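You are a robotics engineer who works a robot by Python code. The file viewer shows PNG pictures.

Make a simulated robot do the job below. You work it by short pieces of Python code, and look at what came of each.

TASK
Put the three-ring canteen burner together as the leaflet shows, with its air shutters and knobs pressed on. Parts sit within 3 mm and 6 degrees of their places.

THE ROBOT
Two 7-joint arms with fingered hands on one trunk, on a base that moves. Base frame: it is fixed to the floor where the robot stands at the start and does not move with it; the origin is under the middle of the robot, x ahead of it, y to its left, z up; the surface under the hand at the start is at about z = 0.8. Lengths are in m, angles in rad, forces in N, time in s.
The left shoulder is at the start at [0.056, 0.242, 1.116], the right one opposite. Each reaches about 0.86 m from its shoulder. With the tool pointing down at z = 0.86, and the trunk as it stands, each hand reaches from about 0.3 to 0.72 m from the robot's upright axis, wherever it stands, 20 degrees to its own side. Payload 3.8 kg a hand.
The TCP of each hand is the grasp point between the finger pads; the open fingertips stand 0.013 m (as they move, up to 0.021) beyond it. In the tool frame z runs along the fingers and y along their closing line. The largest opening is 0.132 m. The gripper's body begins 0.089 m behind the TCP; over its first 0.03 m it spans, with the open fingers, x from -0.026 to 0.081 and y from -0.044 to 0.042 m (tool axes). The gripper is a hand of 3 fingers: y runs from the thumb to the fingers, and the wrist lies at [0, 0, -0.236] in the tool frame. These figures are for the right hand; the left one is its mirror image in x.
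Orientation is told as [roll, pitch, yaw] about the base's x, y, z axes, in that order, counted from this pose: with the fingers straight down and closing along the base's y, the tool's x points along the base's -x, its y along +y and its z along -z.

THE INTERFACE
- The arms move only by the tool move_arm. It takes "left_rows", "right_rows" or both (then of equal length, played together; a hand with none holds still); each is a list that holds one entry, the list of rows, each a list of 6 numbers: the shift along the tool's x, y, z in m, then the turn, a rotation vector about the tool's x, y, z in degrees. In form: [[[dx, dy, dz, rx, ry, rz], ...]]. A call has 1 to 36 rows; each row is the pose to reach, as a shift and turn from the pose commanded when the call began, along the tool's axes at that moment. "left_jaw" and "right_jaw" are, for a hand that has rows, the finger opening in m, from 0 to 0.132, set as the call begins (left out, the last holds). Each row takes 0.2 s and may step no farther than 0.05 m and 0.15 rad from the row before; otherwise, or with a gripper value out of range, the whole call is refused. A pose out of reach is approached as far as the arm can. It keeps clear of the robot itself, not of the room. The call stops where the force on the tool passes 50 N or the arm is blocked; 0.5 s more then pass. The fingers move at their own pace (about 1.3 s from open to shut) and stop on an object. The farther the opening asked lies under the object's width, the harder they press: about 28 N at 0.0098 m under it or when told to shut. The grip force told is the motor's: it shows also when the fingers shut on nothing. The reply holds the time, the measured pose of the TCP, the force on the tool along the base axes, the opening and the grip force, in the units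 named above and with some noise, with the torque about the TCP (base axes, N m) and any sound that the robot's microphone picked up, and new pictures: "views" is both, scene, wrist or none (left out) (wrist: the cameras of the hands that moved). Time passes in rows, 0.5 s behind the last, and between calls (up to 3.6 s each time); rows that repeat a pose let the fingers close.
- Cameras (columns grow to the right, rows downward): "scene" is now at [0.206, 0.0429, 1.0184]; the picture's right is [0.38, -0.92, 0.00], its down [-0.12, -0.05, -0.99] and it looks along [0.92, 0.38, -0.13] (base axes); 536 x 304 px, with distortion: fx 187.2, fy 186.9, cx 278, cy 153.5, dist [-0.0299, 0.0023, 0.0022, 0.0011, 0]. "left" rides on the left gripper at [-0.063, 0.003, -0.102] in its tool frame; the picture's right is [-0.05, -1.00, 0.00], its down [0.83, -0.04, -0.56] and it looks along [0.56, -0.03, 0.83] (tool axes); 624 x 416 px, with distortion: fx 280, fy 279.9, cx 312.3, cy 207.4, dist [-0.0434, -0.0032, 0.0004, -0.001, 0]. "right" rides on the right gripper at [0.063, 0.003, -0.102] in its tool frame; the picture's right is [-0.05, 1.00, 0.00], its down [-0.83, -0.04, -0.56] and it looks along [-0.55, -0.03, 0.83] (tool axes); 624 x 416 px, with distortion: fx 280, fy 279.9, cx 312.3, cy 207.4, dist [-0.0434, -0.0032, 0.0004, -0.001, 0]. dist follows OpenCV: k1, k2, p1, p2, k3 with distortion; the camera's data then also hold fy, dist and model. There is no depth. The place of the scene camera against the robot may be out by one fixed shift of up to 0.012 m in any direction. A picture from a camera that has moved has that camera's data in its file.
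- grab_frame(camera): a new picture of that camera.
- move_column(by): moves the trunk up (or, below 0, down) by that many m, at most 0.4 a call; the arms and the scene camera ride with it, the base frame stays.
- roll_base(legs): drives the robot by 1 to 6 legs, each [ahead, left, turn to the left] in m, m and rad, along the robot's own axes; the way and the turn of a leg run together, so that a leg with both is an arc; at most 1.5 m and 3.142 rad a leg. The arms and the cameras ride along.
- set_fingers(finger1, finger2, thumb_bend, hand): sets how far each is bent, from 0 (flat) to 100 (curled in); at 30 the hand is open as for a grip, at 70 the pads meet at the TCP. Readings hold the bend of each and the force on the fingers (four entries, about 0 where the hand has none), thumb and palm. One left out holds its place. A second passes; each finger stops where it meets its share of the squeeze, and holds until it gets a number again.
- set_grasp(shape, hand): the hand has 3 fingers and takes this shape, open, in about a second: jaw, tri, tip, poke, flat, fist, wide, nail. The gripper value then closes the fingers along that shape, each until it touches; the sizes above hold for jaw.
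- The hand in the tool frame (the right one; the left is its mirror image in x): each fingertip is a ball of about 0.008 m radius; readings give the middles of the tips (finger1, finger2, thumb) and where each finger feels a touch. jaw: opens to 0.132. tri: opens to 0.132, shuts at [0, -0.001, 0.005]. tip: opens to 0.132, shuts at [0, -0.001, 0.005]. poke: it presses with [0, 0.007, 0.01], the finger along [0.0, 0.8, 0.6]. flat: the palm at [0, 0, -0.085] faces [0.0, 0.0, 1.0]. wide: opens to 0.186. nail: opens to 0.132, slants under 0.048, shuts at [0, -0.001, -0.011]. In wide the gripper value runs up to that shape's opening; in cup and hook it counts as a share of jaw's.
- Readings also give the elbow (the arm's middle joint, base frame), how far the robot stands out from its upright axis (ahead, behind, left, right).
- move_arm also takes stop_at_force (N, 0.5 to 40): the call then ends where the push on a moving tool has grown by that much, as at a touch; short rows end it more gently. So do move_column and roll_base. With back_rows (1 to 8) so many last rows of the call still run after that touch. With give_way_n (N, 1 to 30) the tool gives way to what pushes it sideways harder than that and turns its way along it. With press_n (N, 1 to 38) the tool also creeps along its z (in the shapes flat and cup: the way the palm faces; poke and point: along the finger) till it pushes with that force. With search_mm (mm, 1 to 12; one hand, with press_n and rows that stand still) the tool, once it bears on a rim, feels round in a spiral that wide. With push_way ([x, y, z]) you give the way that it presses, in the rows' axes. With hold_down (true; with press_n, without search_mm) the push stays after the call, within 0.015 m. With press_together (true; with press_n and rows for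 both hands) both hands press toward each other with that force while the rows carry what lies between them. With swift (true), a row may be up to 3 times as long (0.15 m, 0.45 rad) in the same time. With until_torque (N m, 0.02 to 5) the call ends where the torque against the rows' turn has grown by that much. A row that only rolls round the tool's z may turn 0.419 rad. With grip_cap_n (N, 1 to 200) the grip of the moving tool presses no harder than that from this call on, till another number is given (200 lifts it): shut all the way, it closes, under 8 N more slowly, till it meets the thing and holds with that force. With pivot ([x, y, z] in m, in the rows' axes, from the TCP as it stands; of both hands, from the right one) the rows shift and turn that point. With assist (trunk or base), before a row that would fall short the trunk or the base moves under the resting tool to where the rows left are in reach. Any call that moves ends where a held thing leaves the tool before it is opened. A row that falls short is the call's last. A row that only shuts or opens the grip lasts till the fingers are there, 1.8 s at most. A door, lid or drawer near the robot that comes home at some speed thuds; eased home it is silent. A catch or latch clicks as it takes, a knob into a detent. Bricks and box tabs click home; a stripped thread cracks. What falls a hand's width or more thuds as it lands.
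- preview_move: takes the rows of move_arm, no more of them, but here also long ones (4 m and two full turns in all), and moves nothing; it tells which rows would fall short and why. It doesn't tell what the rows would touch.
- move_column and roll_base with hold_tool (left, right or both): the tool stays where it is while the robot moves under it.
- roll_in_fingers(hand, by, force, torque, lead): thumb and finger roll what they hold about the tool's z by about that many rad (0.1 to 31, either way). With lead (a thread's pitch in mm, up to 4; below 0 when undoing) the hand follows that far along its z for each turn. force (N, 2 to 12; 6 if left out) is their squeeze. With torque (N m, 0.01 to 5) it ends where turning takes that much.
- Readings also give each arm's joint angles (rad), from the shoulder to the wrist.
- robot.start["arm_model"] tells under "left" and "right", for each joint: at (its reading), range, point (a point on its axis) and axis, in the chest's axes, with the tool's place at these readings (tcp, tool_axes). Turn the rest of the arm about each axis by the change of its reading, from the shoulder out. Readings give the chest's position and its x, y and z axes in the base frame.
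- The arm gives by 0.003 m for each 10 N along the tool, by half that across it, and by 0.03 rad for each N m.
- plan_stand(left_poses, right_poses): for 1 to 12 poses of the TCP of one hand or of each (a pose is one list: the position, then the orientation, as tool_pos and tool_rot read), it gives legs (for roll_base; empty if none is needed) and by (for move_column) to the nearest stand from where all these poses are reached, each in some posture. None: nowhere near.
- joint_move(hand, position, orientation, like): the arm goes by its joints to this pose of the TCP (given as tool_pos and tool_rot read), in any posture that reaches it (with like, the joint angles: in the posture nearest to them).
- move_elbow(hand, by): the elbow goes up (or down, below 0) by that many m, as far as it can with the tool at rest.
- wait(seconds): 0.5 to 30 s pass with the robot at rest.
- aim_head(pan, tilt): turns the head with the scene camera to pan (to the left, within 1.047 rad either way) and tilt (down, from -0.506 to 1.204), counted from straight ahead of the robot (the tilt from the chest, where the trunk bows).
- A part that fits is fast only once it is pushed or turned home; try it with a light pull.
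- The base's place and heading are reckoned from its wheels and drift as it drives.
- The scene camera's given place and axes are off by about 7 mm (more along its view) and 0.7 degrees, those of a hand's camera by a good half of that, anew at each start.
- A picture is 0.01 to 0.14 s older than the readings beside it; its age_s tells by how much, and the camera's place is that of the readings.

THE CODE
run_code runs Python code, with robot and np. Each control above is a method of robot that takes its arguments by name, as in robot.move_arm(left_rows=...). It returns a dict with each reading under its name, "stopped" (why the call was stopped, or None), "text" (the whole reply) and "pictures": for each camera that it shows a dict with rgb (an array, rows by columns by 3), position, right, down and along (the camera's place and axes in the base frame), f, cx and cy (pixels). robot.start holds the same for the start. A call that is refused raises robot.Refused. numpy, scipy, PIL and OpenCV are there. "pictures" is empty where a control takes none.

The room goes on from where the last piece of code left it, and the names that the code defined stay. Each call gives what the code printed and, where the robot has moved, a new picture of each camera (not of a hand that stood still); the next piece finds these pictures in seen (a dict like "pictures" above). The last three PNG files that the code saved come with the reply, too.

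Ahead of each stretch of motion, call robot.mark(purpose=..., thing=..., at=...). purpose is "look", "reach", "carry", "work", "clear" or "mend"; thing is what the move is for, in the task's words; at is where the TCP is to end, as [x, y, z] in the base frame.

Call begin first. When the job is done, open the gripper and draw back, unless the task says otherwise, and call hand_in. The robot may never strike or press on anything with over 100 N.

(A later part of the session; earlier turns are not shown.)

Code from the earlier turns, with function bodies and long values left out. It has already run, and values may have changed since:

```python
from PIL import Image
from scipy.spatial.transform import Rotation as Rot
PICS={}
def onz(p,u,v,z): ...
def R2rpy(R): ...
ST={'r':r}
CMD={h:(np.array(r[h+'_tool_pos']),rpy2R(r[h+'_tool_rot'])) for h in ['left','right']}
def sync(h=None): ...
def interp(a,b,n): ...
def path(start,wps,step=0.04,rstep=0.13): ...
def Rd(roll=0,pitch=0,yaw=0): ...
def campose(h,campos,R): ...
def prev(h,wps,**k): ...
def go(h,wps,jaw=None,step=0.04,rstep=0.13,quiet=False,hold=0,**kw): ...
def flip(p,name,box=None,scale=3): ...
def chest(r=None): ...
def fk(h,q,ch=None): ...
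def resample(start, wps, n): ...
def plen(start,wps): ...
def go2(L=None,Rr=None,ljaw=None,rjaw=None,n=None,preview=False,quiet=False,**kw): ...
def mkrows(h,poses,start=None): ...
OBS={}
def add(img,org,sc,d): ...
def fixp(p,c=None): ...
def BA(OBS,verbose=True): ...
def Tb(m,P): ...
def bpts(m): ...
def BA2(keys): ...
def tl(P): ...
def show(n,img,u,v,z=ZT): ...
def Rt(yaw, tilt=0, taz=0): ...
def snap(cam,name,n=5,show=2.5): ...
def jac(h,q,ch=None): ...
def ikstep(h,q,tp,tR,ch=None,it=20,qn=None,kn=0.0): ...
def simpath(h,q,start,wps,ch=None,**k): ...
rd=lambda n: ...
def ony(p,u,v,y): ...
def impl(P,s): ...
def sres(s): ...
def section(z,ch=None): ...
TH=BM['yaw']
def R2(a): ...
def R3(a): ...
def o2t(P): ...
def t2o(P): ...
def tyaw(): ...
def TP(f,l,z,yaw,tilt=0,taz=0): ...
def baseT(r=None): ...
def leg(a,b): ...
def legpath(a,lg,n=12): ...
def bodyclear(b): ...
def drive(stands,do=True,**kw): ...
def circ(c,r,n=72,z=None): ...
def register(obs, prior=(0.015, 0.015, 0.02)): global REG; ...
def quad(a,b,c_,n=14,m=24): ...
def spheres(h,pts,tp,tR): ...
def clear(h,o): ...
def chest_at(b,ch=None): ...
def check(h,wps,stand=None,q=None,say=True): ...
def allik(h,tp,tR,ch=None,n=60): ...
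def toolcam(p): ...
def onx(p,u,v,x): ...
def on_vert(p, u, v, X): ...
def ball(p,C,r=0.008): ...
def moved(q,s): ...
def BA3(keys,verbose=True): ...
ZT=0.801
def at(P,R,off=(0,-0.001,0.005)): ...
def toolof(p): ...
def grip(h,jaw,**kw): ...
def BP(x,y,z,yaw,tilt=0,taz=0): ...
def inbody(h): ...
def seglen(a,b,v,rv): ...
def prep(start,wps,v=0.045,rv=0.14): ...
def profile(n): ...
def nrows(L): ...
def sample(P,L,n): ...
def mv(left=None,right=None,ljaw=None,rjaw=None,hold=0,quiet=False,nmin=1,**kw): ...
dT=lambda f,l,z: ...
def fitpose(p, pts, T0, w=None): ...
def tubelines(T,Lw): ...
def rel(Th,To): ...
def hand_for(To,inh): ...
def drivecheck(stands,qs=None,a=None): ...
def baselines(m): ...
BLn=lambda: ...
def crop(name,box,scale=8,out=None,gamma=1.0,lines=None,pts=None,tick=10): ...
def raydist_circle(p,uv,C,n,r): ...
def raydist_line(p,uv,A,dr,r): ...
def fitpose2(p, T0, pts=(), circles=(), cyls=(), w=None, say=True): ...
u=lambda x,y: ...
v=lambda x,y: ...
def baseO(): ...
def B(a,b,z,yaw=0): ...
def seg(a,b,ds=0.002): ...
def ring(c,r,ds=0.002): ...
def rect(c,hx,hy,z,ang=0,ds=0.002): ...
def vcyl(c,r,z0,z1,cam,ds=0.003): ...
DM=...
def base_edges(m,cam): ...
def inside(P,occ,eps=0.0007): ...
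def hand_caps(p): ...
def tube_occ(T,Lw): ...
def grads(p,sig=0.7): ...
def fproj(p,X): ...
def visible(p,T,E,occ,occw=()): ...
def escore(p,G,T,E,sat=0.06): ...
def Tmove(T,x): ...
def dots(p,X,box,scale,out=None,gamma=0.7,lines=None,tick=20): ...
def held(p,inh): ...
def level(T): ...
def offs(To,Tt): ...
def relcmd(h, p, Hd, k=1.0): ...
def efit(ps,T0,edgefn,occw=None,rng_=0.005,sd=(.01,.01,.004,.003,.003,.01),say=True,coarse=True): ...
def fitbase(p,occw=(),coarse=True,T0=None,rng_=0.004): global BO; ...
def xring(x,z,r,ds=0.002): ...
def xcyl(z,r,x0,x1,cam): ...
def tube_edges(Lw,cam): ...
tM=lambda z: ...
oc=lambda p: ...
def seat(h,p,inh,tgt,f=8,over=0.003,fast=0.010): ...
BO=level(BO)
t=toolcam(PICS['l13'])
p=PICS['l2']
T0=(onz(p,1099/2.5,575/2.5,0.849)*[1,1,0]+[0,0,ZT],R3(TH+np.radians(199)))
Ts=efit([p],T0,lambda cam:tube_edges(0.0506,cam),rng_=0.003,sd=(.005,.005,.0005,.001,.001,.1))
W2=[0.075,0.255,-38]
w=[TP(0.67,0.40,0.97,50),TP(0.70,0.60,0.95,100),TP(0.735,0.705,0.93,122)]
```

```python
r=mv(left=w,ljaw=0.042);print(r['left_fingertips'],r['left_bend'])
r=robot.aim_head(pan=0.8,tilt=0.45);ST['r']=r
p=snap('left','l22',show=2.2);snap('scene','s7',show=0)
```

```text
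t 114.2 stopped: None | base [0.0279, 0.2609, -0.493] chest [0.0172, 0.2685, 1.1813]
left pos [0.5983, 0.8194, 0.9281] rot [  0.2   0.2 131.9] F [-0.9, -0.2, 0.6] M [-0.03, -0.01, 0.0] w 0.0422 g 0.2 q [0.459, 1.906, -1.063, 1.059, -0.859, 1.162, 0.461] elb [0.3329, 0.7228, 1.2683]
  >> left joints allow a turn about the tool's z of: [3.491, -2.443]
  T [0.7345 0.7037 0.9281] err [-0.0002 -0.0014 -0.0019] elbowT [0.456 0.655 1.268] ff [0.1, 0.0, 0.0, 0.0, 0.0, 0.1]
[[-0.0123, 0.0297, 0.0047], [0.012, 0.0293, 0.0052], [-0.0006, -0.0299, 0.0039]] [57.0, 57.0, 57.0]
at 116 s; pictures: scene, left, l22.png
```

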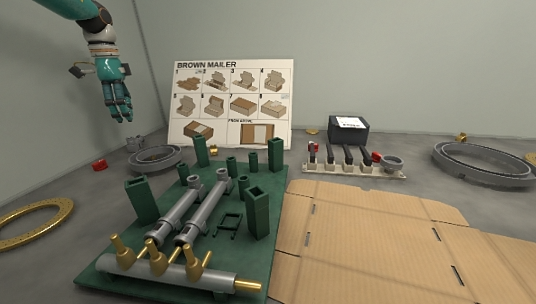

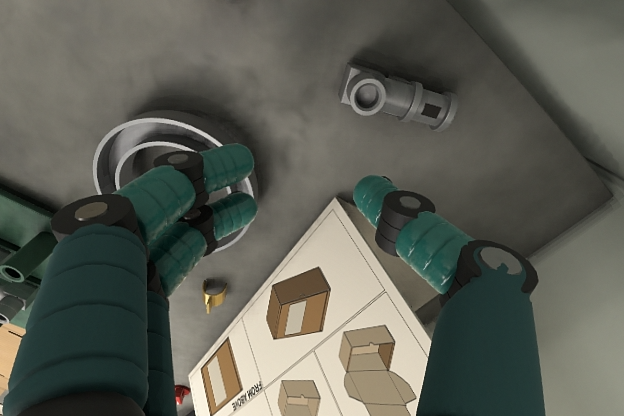

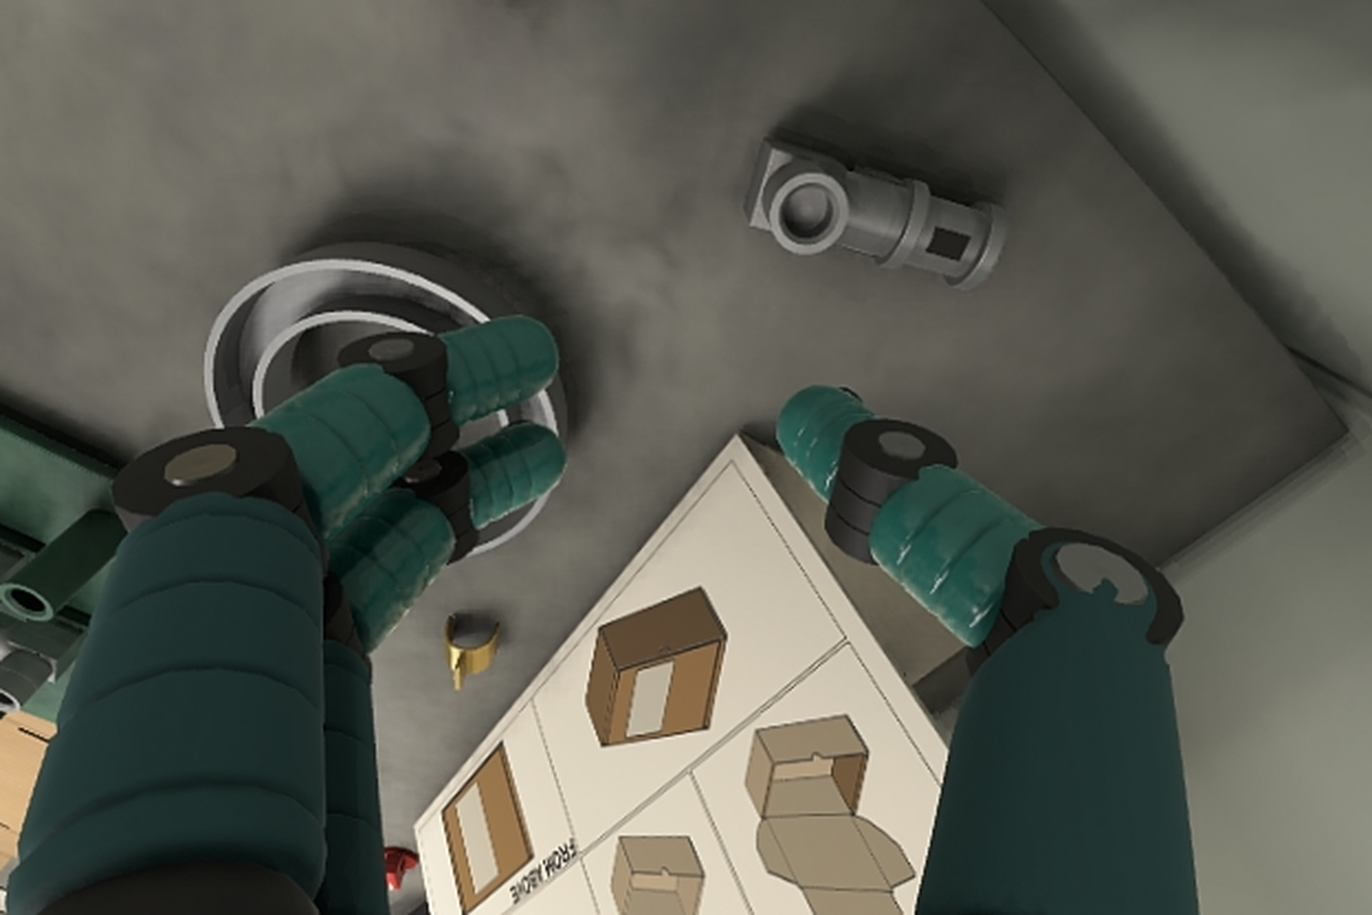

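```python
T0=(t2o([0.7534,0.7367,ZT]),R3(np.radians(-158.4+tyaw())))
Ts=efit([p],T0,lambda cam:tube_edges(0.0506,cam),rng_=0.008,sd=(.01,.01,.001,.001,.001,.05));Ts=level(Ts)
yaw_of=lambda T:np.degrees(np.arctan2(T[1][1,0],T[1][0,0]))-tyaw()
print(o2t(Ts[0]),yaw_of(Ts));a=dots(*efit.items[0],(320,45,480,150),5)
Rg=TP(0,0,0,yaw_of(Ts)+270)[1];G=at(Ts[0]+[0,0,0.0405],Rg,(0,0.001,0.0045))
check('left',[(G[0]+[0,0,0.035],Rg),G])
robot.mark(purpose="reach",thing="short tube",at=G[0].tolist())
H=relcmd('left',p,G,0.5)
r=mv(left=[(H[0]+[0,0,0.035],H[1],0.025),(H[0]+[0,0,0.02],H[1],0.01)],ljaw=0.036)
p=snap('left','l23',show=0)
Ts=level(efit([p],Ts,lambda cam:tube_edges(0.0506,cam),rng_=0.003,sd=(.01,.01,.002,.001,.001,.02)));print(o2t(Ts[0]),yaw_of(Ts),rel(toolof(p),Ts)[0])
b=dots(*efit.items[0],(270,80,470,211),4);Image.fromarray(np.vstack([a,b])).save('c1.png')
```

```text
efit n 513 score 0.622 shift mm [-1.2 -5.9  1.3] rot deg [ 0.01 -0.   -0.37]
[0.75238506 0.7426186  0.80232099] -158.77186763539703
left err max 0.0000/0.000 end 0.0000 q [ 0.48  1.61 -1.07  0.65 -0.91  1.19  0.09] elbowT [0.487 0.643 1.176] {'mleaf': (0.083, 'hand'), 'leftwall': (0.013, 'cam')}
t 117.3 stopped: None | base [0.0279, 0.2609, -0.493] chest [0.0172, 0.2685, 1.1813]
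left pos [0.6107, 0.8629, 0.8668] rot [-2.000e-01  1.000e-01  1.211e+02] F [0.6, -0.8, 0.9] M [0.01, -0.03, -0.01] w 0.0353 g 0.0 q [0.48, 1.649, -1.054, 0.667, -0.911, 1.218, 0.098] elb [0.36, 0.7187, 1.186]
  >> left joints allow a turn about the tool's z of: [3.142, -2.967]
  T [0.7543 0.7443 0.8668] err [ 0.0005  0.0003 -0.0008] elbowT [0.482 0.646 1.186] ff [0.0, 0.0, 0.1, 0.0, 0.1, 0.1]
efit n 434 score 0.626 shift mm [ 0.6  0.7 -1.7] rot deg [-0.02 -0.    0.07]
[0.75205019 0.74175705 0.80065924] -158.70141821713017 [0.00071005 0.00162214 0.06655329]
at 117 s; pictures: scene, left, c1.png
```

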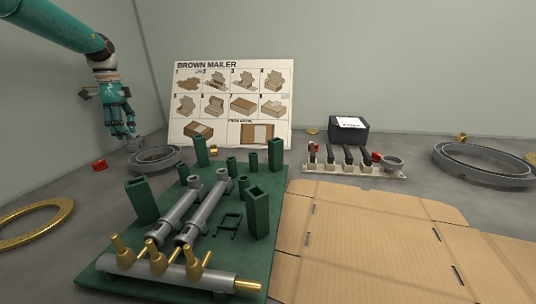

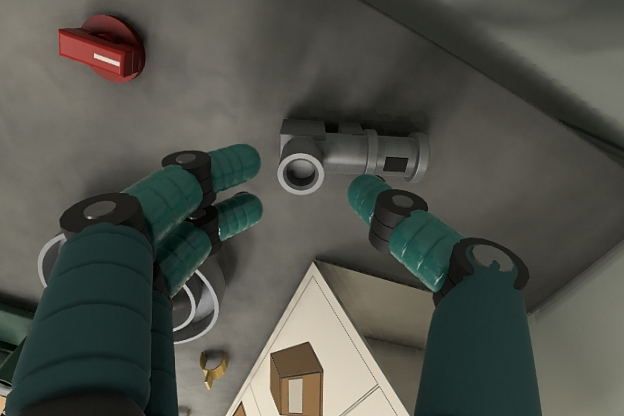

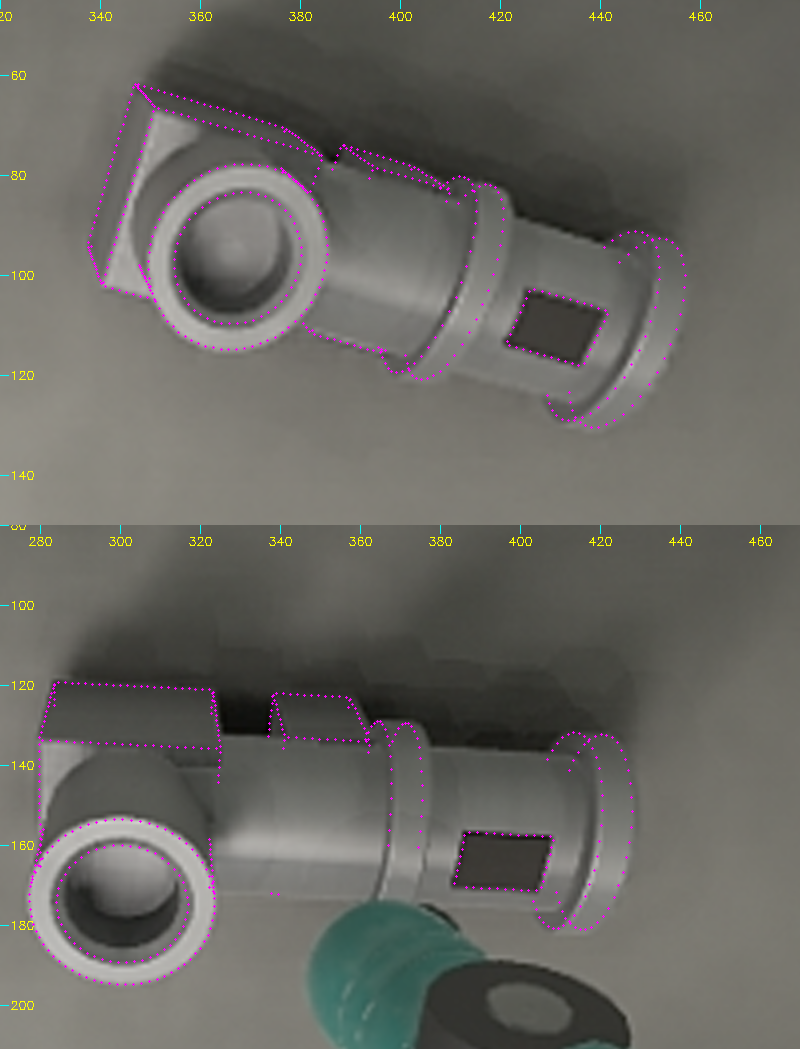

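```python
names=['meas','sync','brief','mv','go2','grip','TP','BP','Rt','at','dT','t2o','o2t','baseT','drive','drivecheck','check','allik','snap','toolof','toolcam','crop','efit','fitbase','baseO','level','B','rel','held','hand_for','relcmd','offs','seat','yaw_of','tube_edges','tube_occ','base_edges']
print(OBS if 'OBS' in globals() else None)
im=crop('l23',(0,0,624,416),2,'cur',lines=tubelines(Ts,0.0506),tick=50)
```

```text
{'PFL': {'l1': (193.57142857142858, 104.28571428571429), 'l0': (164.33333333333334, 62.333333333333336)}, 'S1': {'l1': (203.14285714285714, 193.71428571428572), 'l0': (199.16666666666666, 41.5)}, 'S2': {'l1': (211.57142857142858, 224.85714285714286), 'l0': (240.5, 35.666666666666664)}, 'S3': {'l1': (219.14285714285714, 252.0), 'l0': (283.33333333333337, 29.666666666666668)}, 'FLa': {'l1': (276.57142857142856, 134.0)}, 'FLb': {'l1': (261.42857142857144, 148.28571428571428)}, 'FLc': {'l1': (283.0, 166.28571428571428)}, 'FLd': {'l1': (298.1428571428571, 151.14285714285714)}, 'FRa': {'l1': (291.8571428571429, 272.1428571428571), 'r0': (584.5, 132.83333333333334)}, 'FRb': {'l1': (278.57142857142856, 282.57142857142856), 'r0': (572.8333333333334, 120.33333333333333)}, 'FRc': {'l1': (291.0, 289.7142857142857), 'r0': (556.5, 135.0)}, 'FRd': {'l1': (304.42857142857144, 279.42857142857144), 'r0': (568.6666666666666, 146.66666666666666)}, 'F1fr': {'l1': (324.2857142857143, 175.28571428571428)}, 'F1fl': {'l1': (324.0, 152.85714285714286)}, 'PBL': {'l1': (467.2857142857143, 99.0), 'l2': (259.5, 159.66666666666666)}, 'BLa': {'l1': (476.7142857142857, 128.85714285714286), 'l2': (237.5, 168.0)}, 'BLb': {'l1': (488.0, 144.14285714285714), 'l2': (222.83333333333334, 180.5)}, 'BLc': {'l1': (463.2857142857143, 163.0), 'l2': (202.66666666666666, 160.33333333333334)}, 'BRa':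 {'l1': (431.2857142857143, 269.8571428571429), 'l2': (50.5, 141.33333333333334)}, 'BRb': {'l1': (442.2857142857143, 278.8571428571429), 'l2': (37.83333333333333, 157.0)}, 'BRc': {'l1': (429.0, 287.57142857142856), 'l2': (17.833333333333332, 140.83333333333334)}, 'P1': {'l1': (379.57142857142856, 137.42857142857144), 'l2': (225.5, 70.83333333333333)}, 'P2': {'l1': (405.1428571428571, 207.0), 'l2': (135.33333333333331, 103.16666666666667), 'r0': (589.6666666666666, 204.66666666666666)}, 'P3': {'l1': (421.1428571428571, 233.28571428571428), 'l2': (100.5, 125.33333333333333)}, 'P4': {'l1': (346.7142857142857, 239.42857142857142), 'l2': (68.0, 16.666666666666668), 'r0': (570.1666666666666, 170.16666666666666)}, 'F1bl': {'l1': (349.7142857142857, 152.42857142857144), 'l2': (203.0, 33.666666666666664)}, 'F1br': {'l1': (348.57142857142856, 175.14285714285714), 'l2': (171.83333333333334, 30.0)}, 'F2fl': {'l1': (346.57142857142856, 182.28571428571428), 'l2': (160.5, 26.333333333333332)}, 'F2bl': {'l1': (371.0, 181.85714285714286), 'l2': (163.66666666666666, 60.333333333333336)}, 'F2br': {'l1': (369.57142857142856, 201.57142857142856), 'l2': (133.83333333333331, 56.166666666666664)}, 'F2fr': {'l1': (345.85714285714283, 201.85714285714286), 'l2': (129.16666666666669, 22.333333333333332)}, 'BLd': {'l2': (218.16666666666666, 147.5)}, 'BRd': {'l2': (30.166666666666668, 124.33333333333333)}, 'PFR': {'l0': (353.33333333333337, 37.0), 'r0': (519.6666666666666, 34.833333333333336)}, 'rk1': {'r0': (342.2, 255.2), 'r1': (557.3333333333334, 60.16666666666667), 'r2': (411.8333333333333, 73.16666666666667)}, 'wash': {'r0': (447.2, 298.4), 'r1': (598.0, 130.0), 'r2': (520.5, 150.33333333333334)}, 'k1': {'r0': (361.6, 285.8), 'r1': (551.3333333333334, 101.0), 'r2': (428.3333333333333, 123.66666666666667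), 'l7': (280.2, 52.6)}, 'k2': {'r0': (446.8, 290.0), 'r1': (614.0, 117.0), 'r2': (529.6666666666666, 132.83333333333334)}, 'hole': {'r0': (199.4, 298.0), 'r1': (385.0, 102.16666666666666), 'r2': (220.0, 144.8)}, 'LT': {'r0': (336.2, 349.6), 'r2': (382.0, 214.2), 'l7': (536.875, 54.6875), 'l8': (348.25, 41.91666666666667)}, 'cup': {'r0': (358.4, 270.8), 'r1': (577.0, 76.0), 'r2': (436.6666666666667, 89.0), 'l7': (193.8, 102.4)}, 'capS': {'r0': (443.8, 326.6)}, 'lab1': {'r0': (383.8, 327.0), 'r1': (558.6666666666666, 144.66666666666669), 'r2': (451.8333333333333, 174.83333333333334)}, 'lab2': {'r0': (421.4, 322.0), 'r1': (593.5, 141.66666666666669)}, 'lab3': {'r0': (385.8, 356.8)}, 'ps1': {'r0': (392.0, 292.0), 'r1': (586.3333333333334, 107.33333333333333), 'r2': (471.3333333333333, 126.16666666666667)}, 'rk2': {'r1': (549.0, 75.0), 'r2': (411.0, 92.66666666666667), 'l7': (236.8, 118.6)}, 'MT': {'r2': (173.4, 238.6), 'r1': (296.8, 184.4), 'l8': (291.71999999999997, 406.52), 'r4': (570.0, 129.6)}, 'F3fl': {'l1': (288.57142857142856, 210.0)}, 'F3bl': {'l1': (311.0, 209.71428571428572)}, 'F3br': {'l1': (311.57142857142856, 227.71428571428572)}, 'F3fr': {'l1': (289.7142857142857, 228.28571428571428)}, 't_bn': {'l7': (502.0, 46.5), 'l8': (326.5, 17.0)}, 't_bf': {'l7': (525.375, 34.625), 'l8': (366.1666666666667, 19.833333333333336)}, 't_fn': {'l7': (504.875, 73.875), 'l8': (323.5, 60.5)}, 't_w': {'l7': (527.125, 179.375), 'l8': (327.3333333333333, 222.16666666666666)}, 't_ft': {'l7': (507.875, 158.75), 'l8': (314.6666666666667, 185.16666666666666)}, 'psL': {'l7': (106.0, 19.6), 'r2': (486.3333333333333, 72.0)}, 'psR': {'l7': (119.4, 39.2), 'r2': (477.8333333333333, 73.0)}, 'nL': {'l7': (50.6, 34.4), 'r2': (497.5, 14.666666666666666)}, 'nR': {'l7': (69.4, 65.6), 'r2': (481.6666666666667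, 15.0)}, 'kA': {'l7': (292.6, 19.0), 'r2': (436.6666666666667, 131.33333333333334)}, 'kB': {'l7': (304.8, 30.4), 'r2': (430.5, 134.66666666666666)}, 'rkC': {'l7': (248.6, 120.6), 'r2': (405.6666666666667, 96.83333333333333)}, 'lfF': {'l7': (204.8, 323.2), 'l6': (335.75, 158.75), 'l5': (397.8125, 110.9375), 'r0': (224.11999999999998, 213.71999999999997)}, 'spig': {'l7': (373.6, 315.2), 'l6': (485.25, 143.25), 'l5': (585.0, 90.3125)}, 'm1': {'l6': (249.25, 177.25), 'l5': (282.1875, 138.75), 'r0': (233.32, 120.52000000000001)}, 'm2': {'l6': (298.75, 151.75), 'l5': (353.4375, 100.9375), 'r0': (246.51999999999998, 192.52)}, 'lfBL': {'l6': (269.25, 200.75), 'l5': (301.5625, 170.3125), 'r0': (174.12, 106.12)}, 'm3': {'l6': (190.25, 166.25), 'l5': (212.5, 121.875), 'r0': (286.52, 75.72)}}
at 117 s; pictures: cur.png
```

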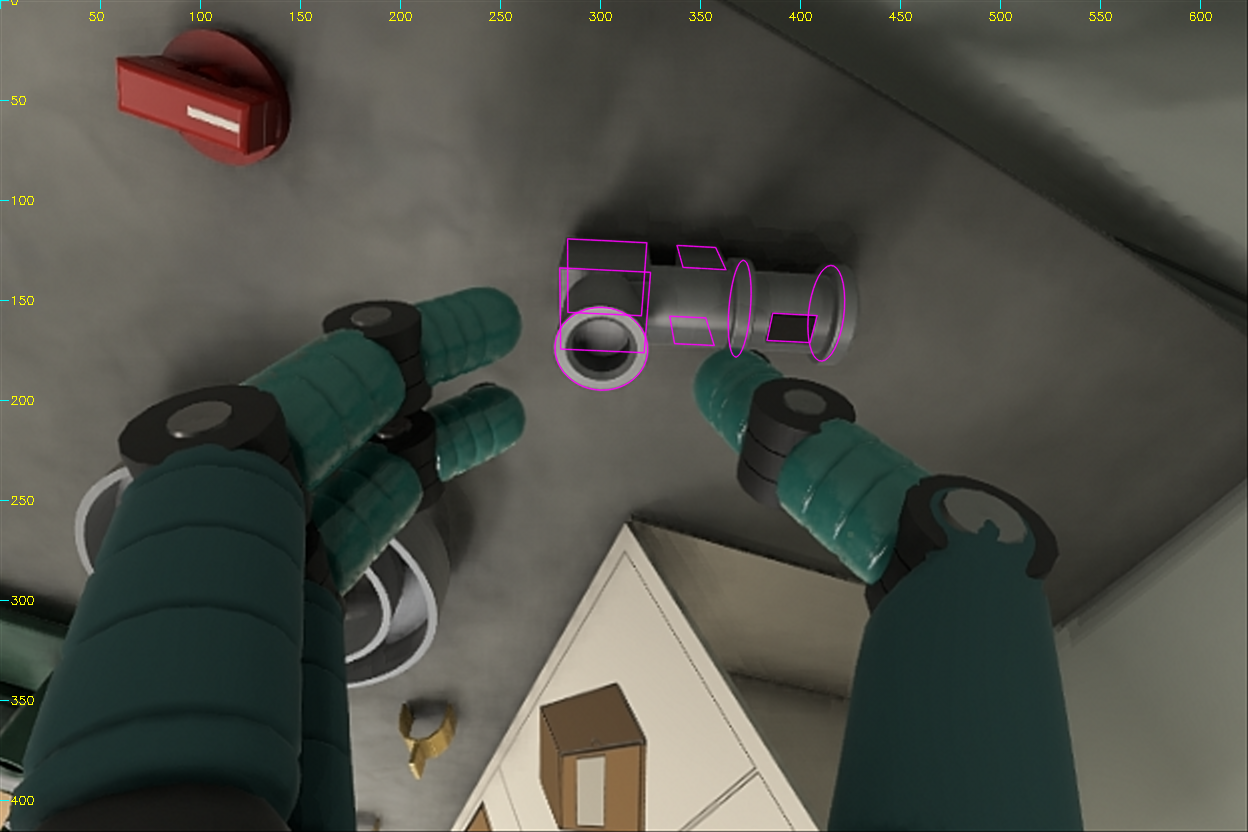

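```python
p=PICS['l23']
G=at(Ts[0]+[0,0,0.0405],Rg,(0,0.001,0.0045))
robot.mark(purpose='reach',thing='short tube',at=list(map(float,G[0])))
H=relcmd('left',p,G)
r=mv(left=[(*H,0.006)],stop_at_force=8)
r=grip('left',0.011,grip_cap_n=12)
p=snap('left','l24',show=0)
T1=efit([p],Ts,lambda cam:tube_edges(0.0506,cam),rng_=0.003,sd=(.004,.004,.002,.03,.03,.05))
inS=rel(toolof(p),T1);print(inS[0].round(4),np.degrees(Rot.from_matrix(inS[1]).as_rotvec()).round(1),offs(T1,Ts))
im=crop('l24',(180,80,480,300),4,'cur',lines=tubelines(T1,0.0506),tick=20)
```

```text
t 119.0 stopped: None | base [0.0278, 0.2609, -0.493] chest [0.0171, 0.2685, 1.1813]
left pos [0.612, 0.8624, 0.8467] rot [  0.2  -0.2 121.1] F [-0.5, 0.0, 0.7] M [0.0, 0.0, 0.0] w 0.0352 g 0.0 q [0.494, 1.585, -1.058, 0.597, -0.929, 1.22, 0.077] elb [0.3681, 0.7124, 1.1666]
  >> left_touch: [-, -, [-0.0009, -0.0321, 0.0119]]
  >> left joints allow a turn about the tool's z of: [3.142, -2.967]
  T [0.7555 0.7436 0.8467] err [0.0017 0.0007 0.0006] elbowT [0.489 0.638 1.167] ff [0.1, 0.0, 0.0, 0.0, 0.4, 0.0]
t 120.3 stopped: None | base [0.0279, 0.2609, -0.493] chest [0.0172, 0.2686, 1.1813]
left pos [0.6119, 0.8625, 0.8464] rot [ 3.000e-01 -1.000e-01  1.212e+02] F [0.9, -0.4, -0.7] M [-0.01, 0.01, -0.01] w 0.014 g 5.9 q [0.494, 1.585, -1.058, 0.595, -0.929, 1.22, 0.077] elb [0.3681, 0.7124, 1.1666]
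  >> left_mean force: [0.1, -0.03, 0.04]
  >> left_touch: [[-0.0079, 0.0099, 0.0043], [0.0068, 0.0098, 0.0051], [0.0, -0.0089, 0.0034]]
  >> right_mean force: [0.09, 0.15, -0.03]
  >> left joints allow a turn about the tool's z of: [3.142, -2.967]
  tips [[-0.0123, 0.0146, 0.0053], [0.0124, 0.014, 0.005], [-0.0002, -0.015, 0.0038]] ff [5.2, 3.2, 0.0, 0.1, 8.3, 0.1] bend [66.0, 66.0, 66.0]
efit n 314 score 0.603 shift mm [-1.3 -0.8 -0.3] rot deg [ 0.15 -0.45 -1.19]
[0.0004 0.0015 0.0446] [-126.2 -128.2    0.4] (array([-1.3, -0.8, -0.3]), array([ 0.2, -0.5, -1.2]))
at 120 s; pictures: scene, left, cur.png
```

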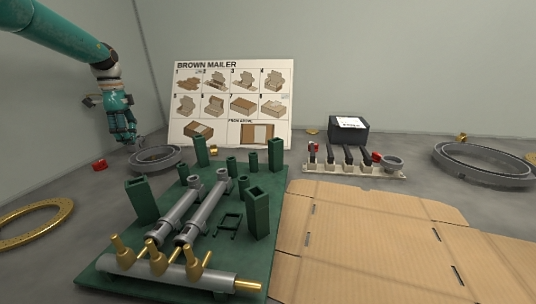

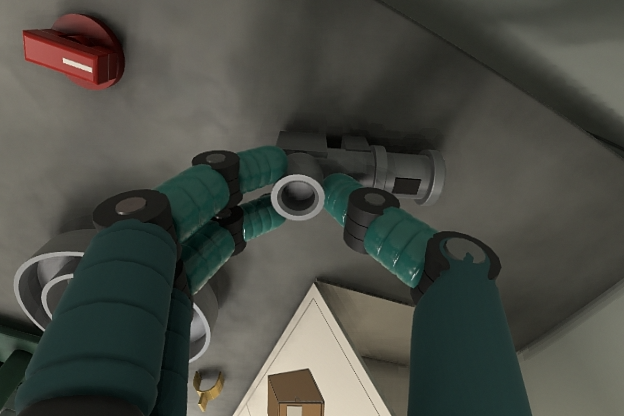

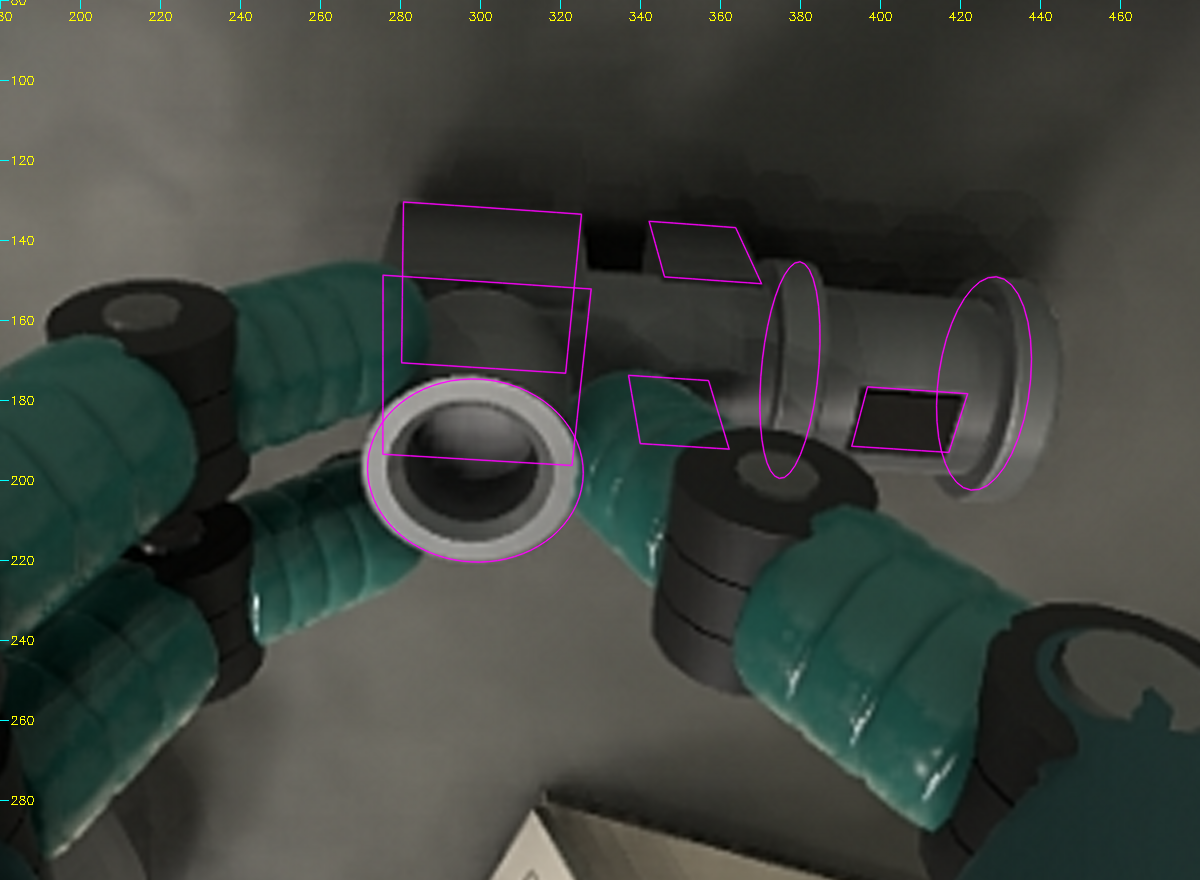

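```python
def tgtS(z): return B(DM['F3a'],-0.044,z)
Hh=hand_for(level(tgtS(0.035)),inS)
print(o2t(Hh[0]), np.degrees(R2rpy(Hh[1])))
robot.mark(purpose='carry',thing='short tube',at=list(map(float,hand_for(tgtS(0),inS)[0])))
c=CMD['left']
r=mv(left=[(c[0]+[0,0,0.012],c[1],0.01),(c[0]+[0,0,0.045]+dT(-0.004,-0.008,0),c[1],0.03)],ljaw=0.009)
p=snap('left','l25',show=0)
T1=efit([p],held(p,inS),lambda cam:tube_edges(0.0506,cam),rng_=0.002,sd=(.002,.002,.002,.05,.05,.05))
inS=rel(toolof(p),T1);print(inS[0].round(4),np.degrees(Rot.from_matrix(inS[1]).as_rotvec()).round(1),offs(T1,Ts))
im=crop('l25',(180,80,480,300),4,'cur',lines=tubelines(T1,0.0506),tick=20)
```

```text
[0.49166211 0.31160731 0.89614438] [ -0.11076823  -0.22494092 -79.10244421]
t 121.4 stopped: None | base [0.0279, 0.2609, -0.493] chest [0.0173, 0.2686, 1.1813]
left pos [0.6094, 0.853, 0.8904] rot [ 2.000e-01 -1.000e-01  1.212e+02] F [-0.1, -0.2, -0.7] M [-0.03, 0.01, 0.01] w 0.0133 g 11.7 q [0.475, 1.726, -1.044, 0.771, -0.909, 1.227, 0.152] elb [0.3532, 0.7193, 1.2122]
  >> left_touch: [[-0.0075, 0.0098, 0.0053], [0.0069, 0.0105, 0.0048], [0.0002, -0.0082, 0.005]]
  >> left joints allow a turn about the tool's z of: [3.142, -2.793]
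  T [0.7513 0.7348 0.8904] err [ 0.0016 -0.0001 -0.0007] elbowT [0.476 0.648 1.212] ff [6.7, 4.6, 0.0, 0.1, 10.8, 0.1]
efit n 320 score 0.646 shift mm [ 0.2 -0.7  0.8] rot deg [-0.06  0.69 -0.67]
[-0.0003  0.0017  0.0438] [-125.2 -128.6   -0.5] (array([ 7.2,  6.4, 46.3]), array([ 0. ,  0.3, -1.8]))
at 121 s; pictures: scene, left, cur.png
```

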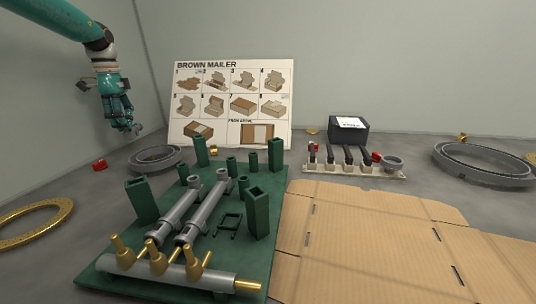

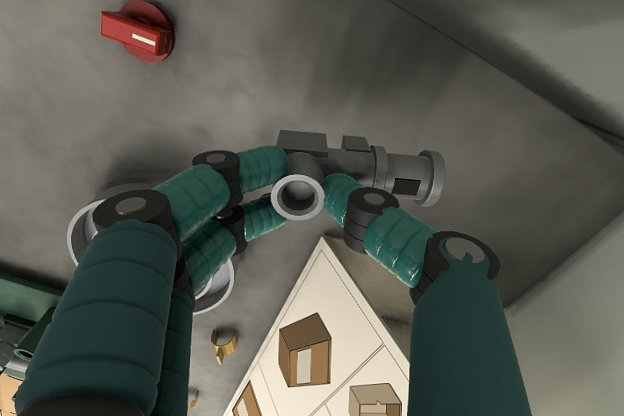

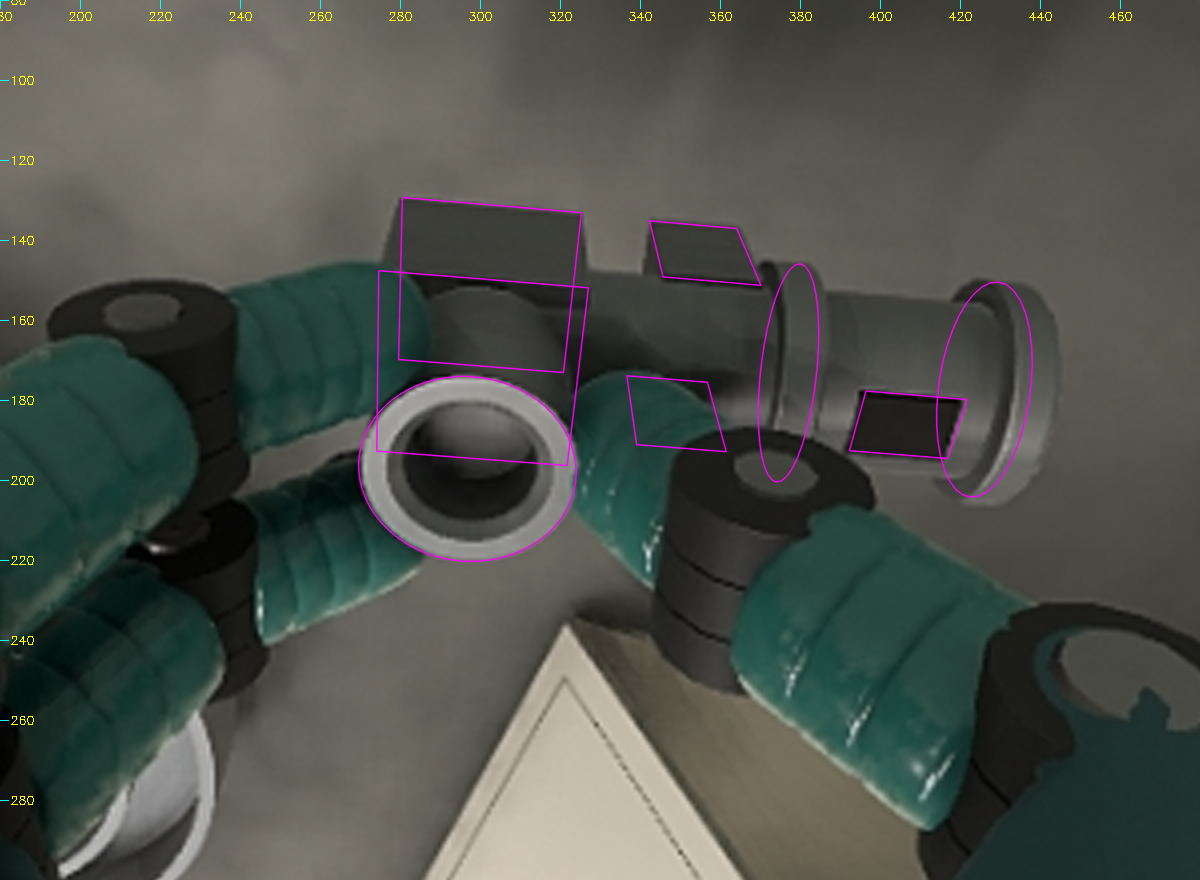

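```python
Hh=hand_for(level(tgtS(0.035)),inS)
wps=[(*TP(0.735,0.715,0.955,105),),(*TP(0.62,0.52,0.975,15),),(*TP(0.515,0.345,0.968,-75),),(Hh[0]+[0,0,0.045],Hh[1]),(Hh[0]+[0,0,0.012],Hh[1],0.025),(*Hh,0.008)]
check('left',[w[:2] for w in wps])
x=go2(L=[w[:2] for w in wps],preview=True)
```

```text
left err max 0.0000/0.000 end 0.0000 q [ 0.7   1.52 -0.73  2.42 -1.73  1.44 -1.36] elbowT [0.514 0.608 1.174] {'mleaf': (0.101, 'tips'), 'leftwall': (0.025, 'cam')}
27 rows: every row is in reach
left fingertips at the last pose, as now bent (base frame): [[0.444, 0.382, 0.891], [0.438, 0.406, 0.89], [0.412, 0.388, 0.891]]
at 121 s; pictures: scene
```

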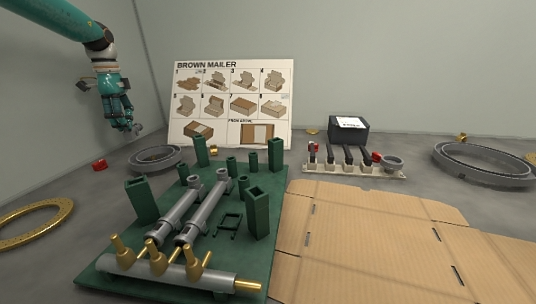

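```python
r=mv(left=wps)
p=snap('left','l26',show=0)
T1=efit([p],held(p,inS),lambda cam:tube_edges(0.0506,cam),rng_=0.002,sd=(.002,.002,.002,.05,.05,.05),coarse=False)
inS=rel(toolof(p),T1);print(inS[0].round(4),np.degrees(Rot.from_matrix(inS[1]).as_rotvec()).round(1))
def seated_occ(n=2):
    o=tube_occ(B(0,0,0),0.134)+tube_occ(B(DM['F1a'],0.044,0),0.1026)
    return o+(tube_occ(B(DM['F3a'],-0.044,0),0.0506) if n>2 else [])
BOp=BO
fitbase(p,tube_occ(T1,0.0506)+seated_occ(),rng_=0.008)
print(offs(T1,tgtS(0)))
im=dots(p,efit.items[0][1],(0,0,624,416),2,'cur',lines=tubelines(T1,0.0506),tick=50)
```

```text
t 128.1 stopped: None | base [0.0279, 0.261, -0.493] chest [0.0165, 0.2689, 1.182]
left pos [0.4247, 0.3914, 0.8955] rot [  0.2  -0.1 -78.2] F [0.1, 0.1, 0.1] M [0.0, -0.03, 0.03] w 0.0134 g 12.4 q [0.728, 1.518, -0.764, 2.407, -1.728, 1.435, -1.358] elb [0.3999, 0.6882, 1.1768]
  >> left_touch: [[-0.0087, 0.01, 0.0049], [0.0065, 0.0107, 0.0051], [0.0009, -0.0088, 0.0039]]
  >> left joints allow a turn about the tool's z of: [1.571, -4.363]
  T [0.489  0.3125 0.8955] err [-0.0019 -0.0001  0.0002] elbowT [0.516 0.609 1.177] ff [6.9, 4.9, 0.1, 0.1, 9.1, 0.0]
efit n 318 score 0.609 shift mm [-0.6  1.2 -1.6] rot deg [ 1.39  0.93 -4.87]
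[0.001  0.0012 0.0453] [-1.185e+02 -1.326e+02  1.000e-01]
efit n 597 score 0.640 shift mm [-0.3 -0.2  0.5] rot deg [-0.   -0.01  0.05]
(array([-0.6,  0.4, 33.6]), array([ 1.4,  1.2, -4.8]))
at 128 s; pictures: scene, left, cur.png
```

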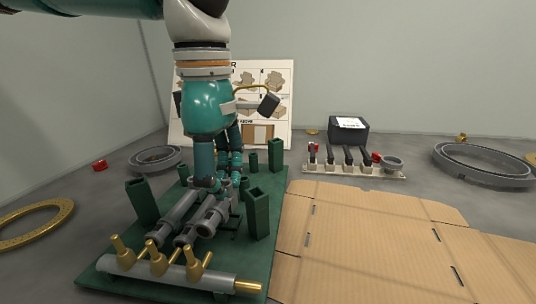

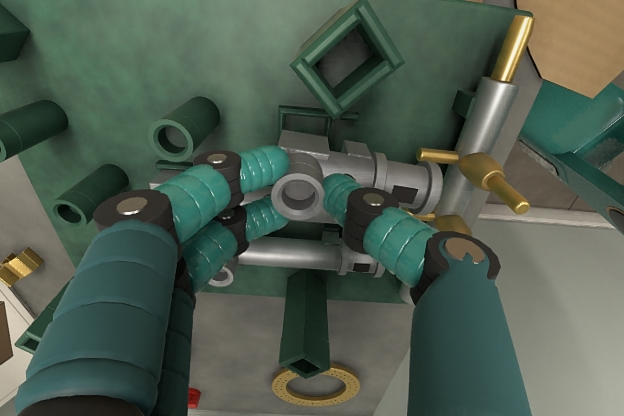

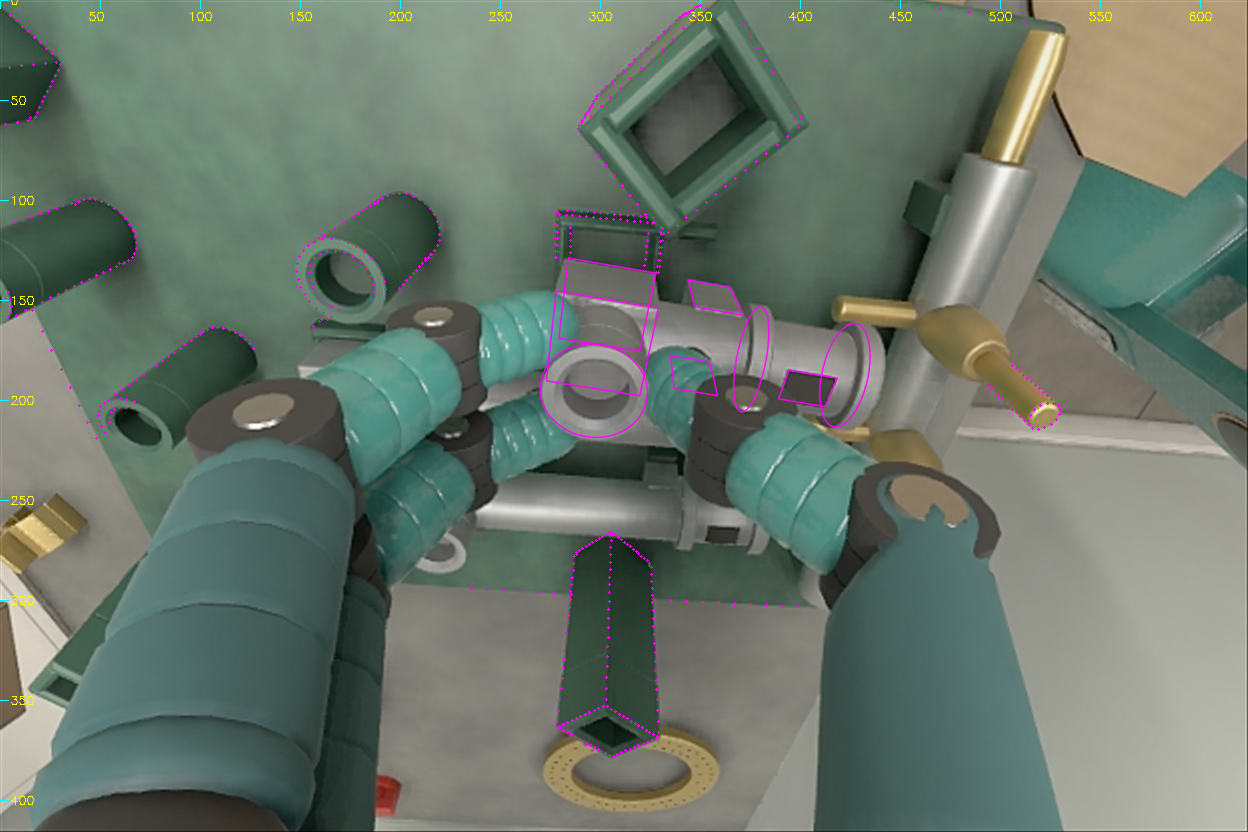

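```python
H1=relcmd('left',p,hand_for(tgtS(0.011),inS))
r=mv(left=[(*H1,0.006)])
p=snap('left','l27',show=0)
T1=efit([p],held(p,inS),lambda cam:tube_edges(0.0506,cam),rng_=0.002,sd=(.002,.002,.002,.05,.05,.05),coarse=False)
inS=rel(toolof(p),T1);print(inS[0].round(4),np.degrees(Rot.from_matrix(inS[1]).as_rotvec()).round(1))
fitbase(p,tube_occ(T1,0.0506)+seated_occ(),rng_=0.003)
print(offs(T1,tgtS(0)))
im=dots(p,efit.items[0][1],(220,70,500,260),4,'cur',lines=tubelines(T1,0.0506),tick=20)
```

```text
t 129.6 stopped: None | base [0.0279, 0.2609, -0.493] chest [0.0164, 0.269, 1.182]
left pos [0.4255, 0.3901, 0.8723] rot [  1.6  -1.6 -73.7] F [1.0, -0.5, -0.7] M [-0.01, 0.0, -0.01] w 0.0134 g 12.4 q [0.668, 1.501, -0.789, 2.414, -1.838, 1.386, -1.264] elb [0.3939, 0.6874, 1.1666]
  >> left_touch: [[-0.0089, 0.0104, 0.0048], [0.0068, 0.0101, 0.0048], [0.0009, -0.0078, 0.0041]]
  >> left joints allow a turn about the tool's z of: [1.745, -4.363]
  T [0.4895 0.3111 0.8723] err [-0.0007 -0.0019 -0.0004] elbowT [0.51  0.609 1.167] ff [7.0, 4.9, 0.0, 0.1, 9.1, 0.1]
efit n 275 score 0.641 shift mm [-0.2  0.3 -0.2] rot deg [ 0.21 -0.98 -0.08]
[0.0013 0.001  0.0455] [-118.8 -133.1    1.3]
efit n 542 score 0.617 shift mm [ 0.1 -0.5 -0.7] rot deg [ 0.08 -0.15  0.06]
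(array([ 0.4,  0.2, 10.6]), array([ 0.2, -1.1, -0.4]))
at 130 s; pictures: scene, left, cur.png
```

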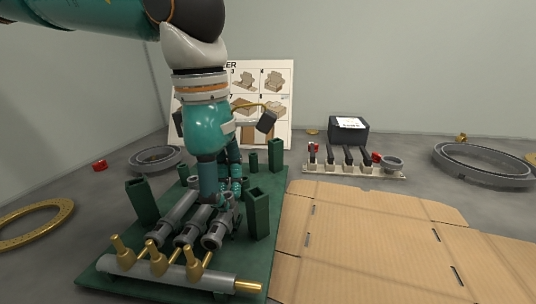

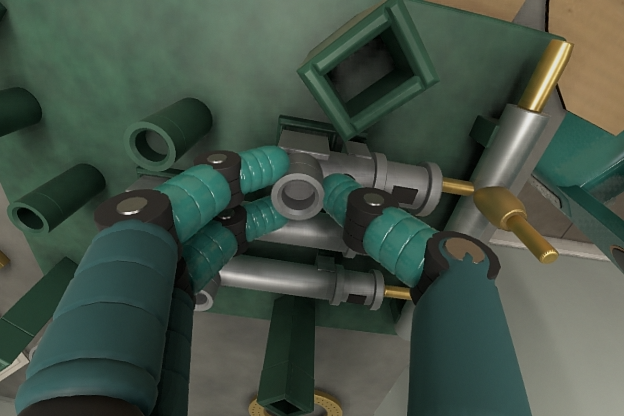

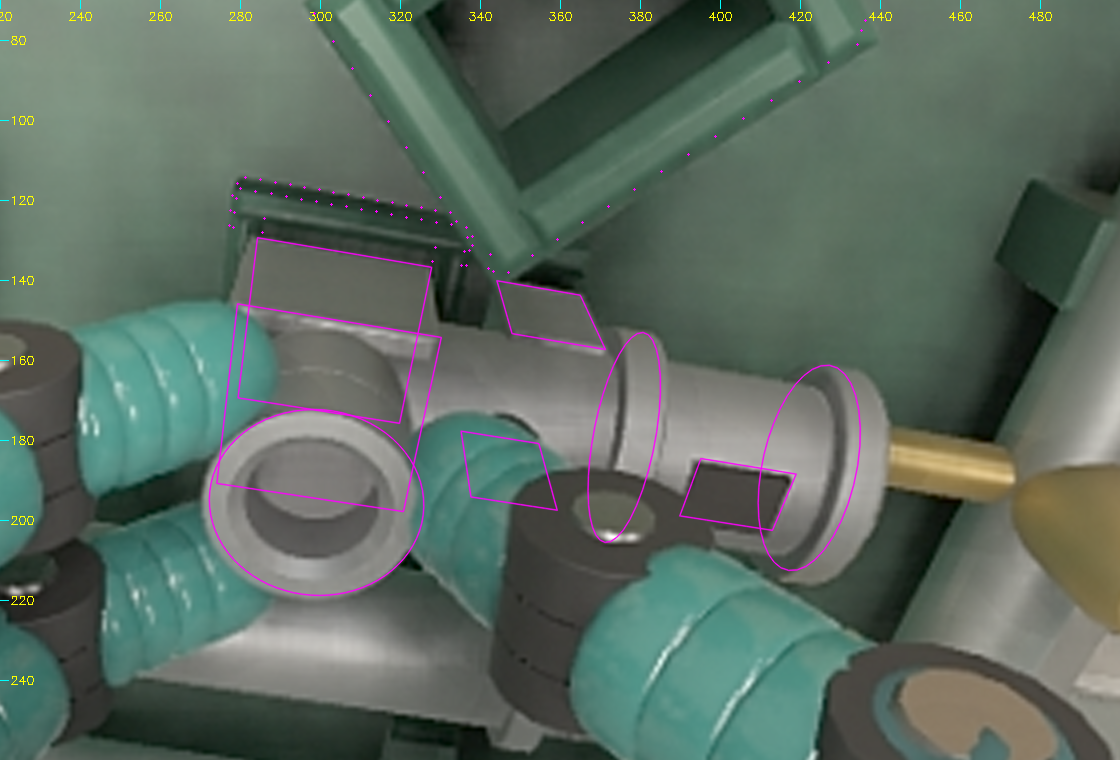

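```python
c=CMD['left']
H2=(c[0]+BO[1]@[-0.0005,0,-0.0135],c[1])
r=mv(left=[(*H2,0.003)],stop_at_force=7)
p=snap('left','l28',show=0)
T1=efit([p],held(p,inS),lambda cam:tube_edges(0.0506,cam),rng_=0.002,sd=(.002,.002,.002,.05,.05,.05),coarse=False)
fitbase(p,tube_occ(T1,0.0506)+seated_occ(),rng_=0.003)
print(offs(T1,tgtS(0)))
im=dots(p,efit.items[0][1],(220,70,500,260),4,'cur',lines=tubelines(tgtS(0),0.0506),tick=20)
```

```text
!! resync left short of the last row by [-0.0013  0.0002  0.0024]
t 131.8 stopped: stopped in row 7 (left hand): the force on the tool changed by as much as was asked; the commanded pose now lies on the row's line, as far along as the tool got | base [0.0278, 0.2609, -0.493] chest [0.0154, 0.2687, 1.1821]
left pos [0.4244, 0.3921, 0.8616] rot [  1.5  -1.7 -73.8] F [-1.9, -1.1, 0.2] M [-0.04, 0.05, 0.02] w 0.0136 g 12.0 q [0.649, 1.484, -0.805, 2.4, -1.871, 1.372, -1.267] elb [0.3929, 0.6877, 1.1599]
  >> left_touch: [[-0.0093, 0.0097, 0.0043], [0.0069, 0.0096, 0.0047], [0.0011, -0.0099, 0.0047]]
  >> left joints allow a turn about the tool's z of: [1.745, -4.538]
  >> stopped in row 7 (left hand): the force on the tool changed by as much as was asked; the commanded pose now lies on the row's line, as far along as the tool got
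  T [0.4888 0.3132 0.8616] err [0. 0. 0.] elbowT [0.509 0.61  1.16 ] ff [7.1, 5.0, 0.1, 0.0, 13.0, 0.0]
efit n 279 score 0.608 shift mm [-1.1 -0.2 -0.2] rot deg [-0.34  1.67 -0.11]
efit n 451 score 0.619 shift mm [ 0.8 -0.4  1.3] rot deg [ 0.01 -0.14 -0.07]
(array([-0.6,  0.6, -1.2]), array([-0.1,  0.7, -0.5]))
at 132 s; pictures: scene, left, cur.png
```

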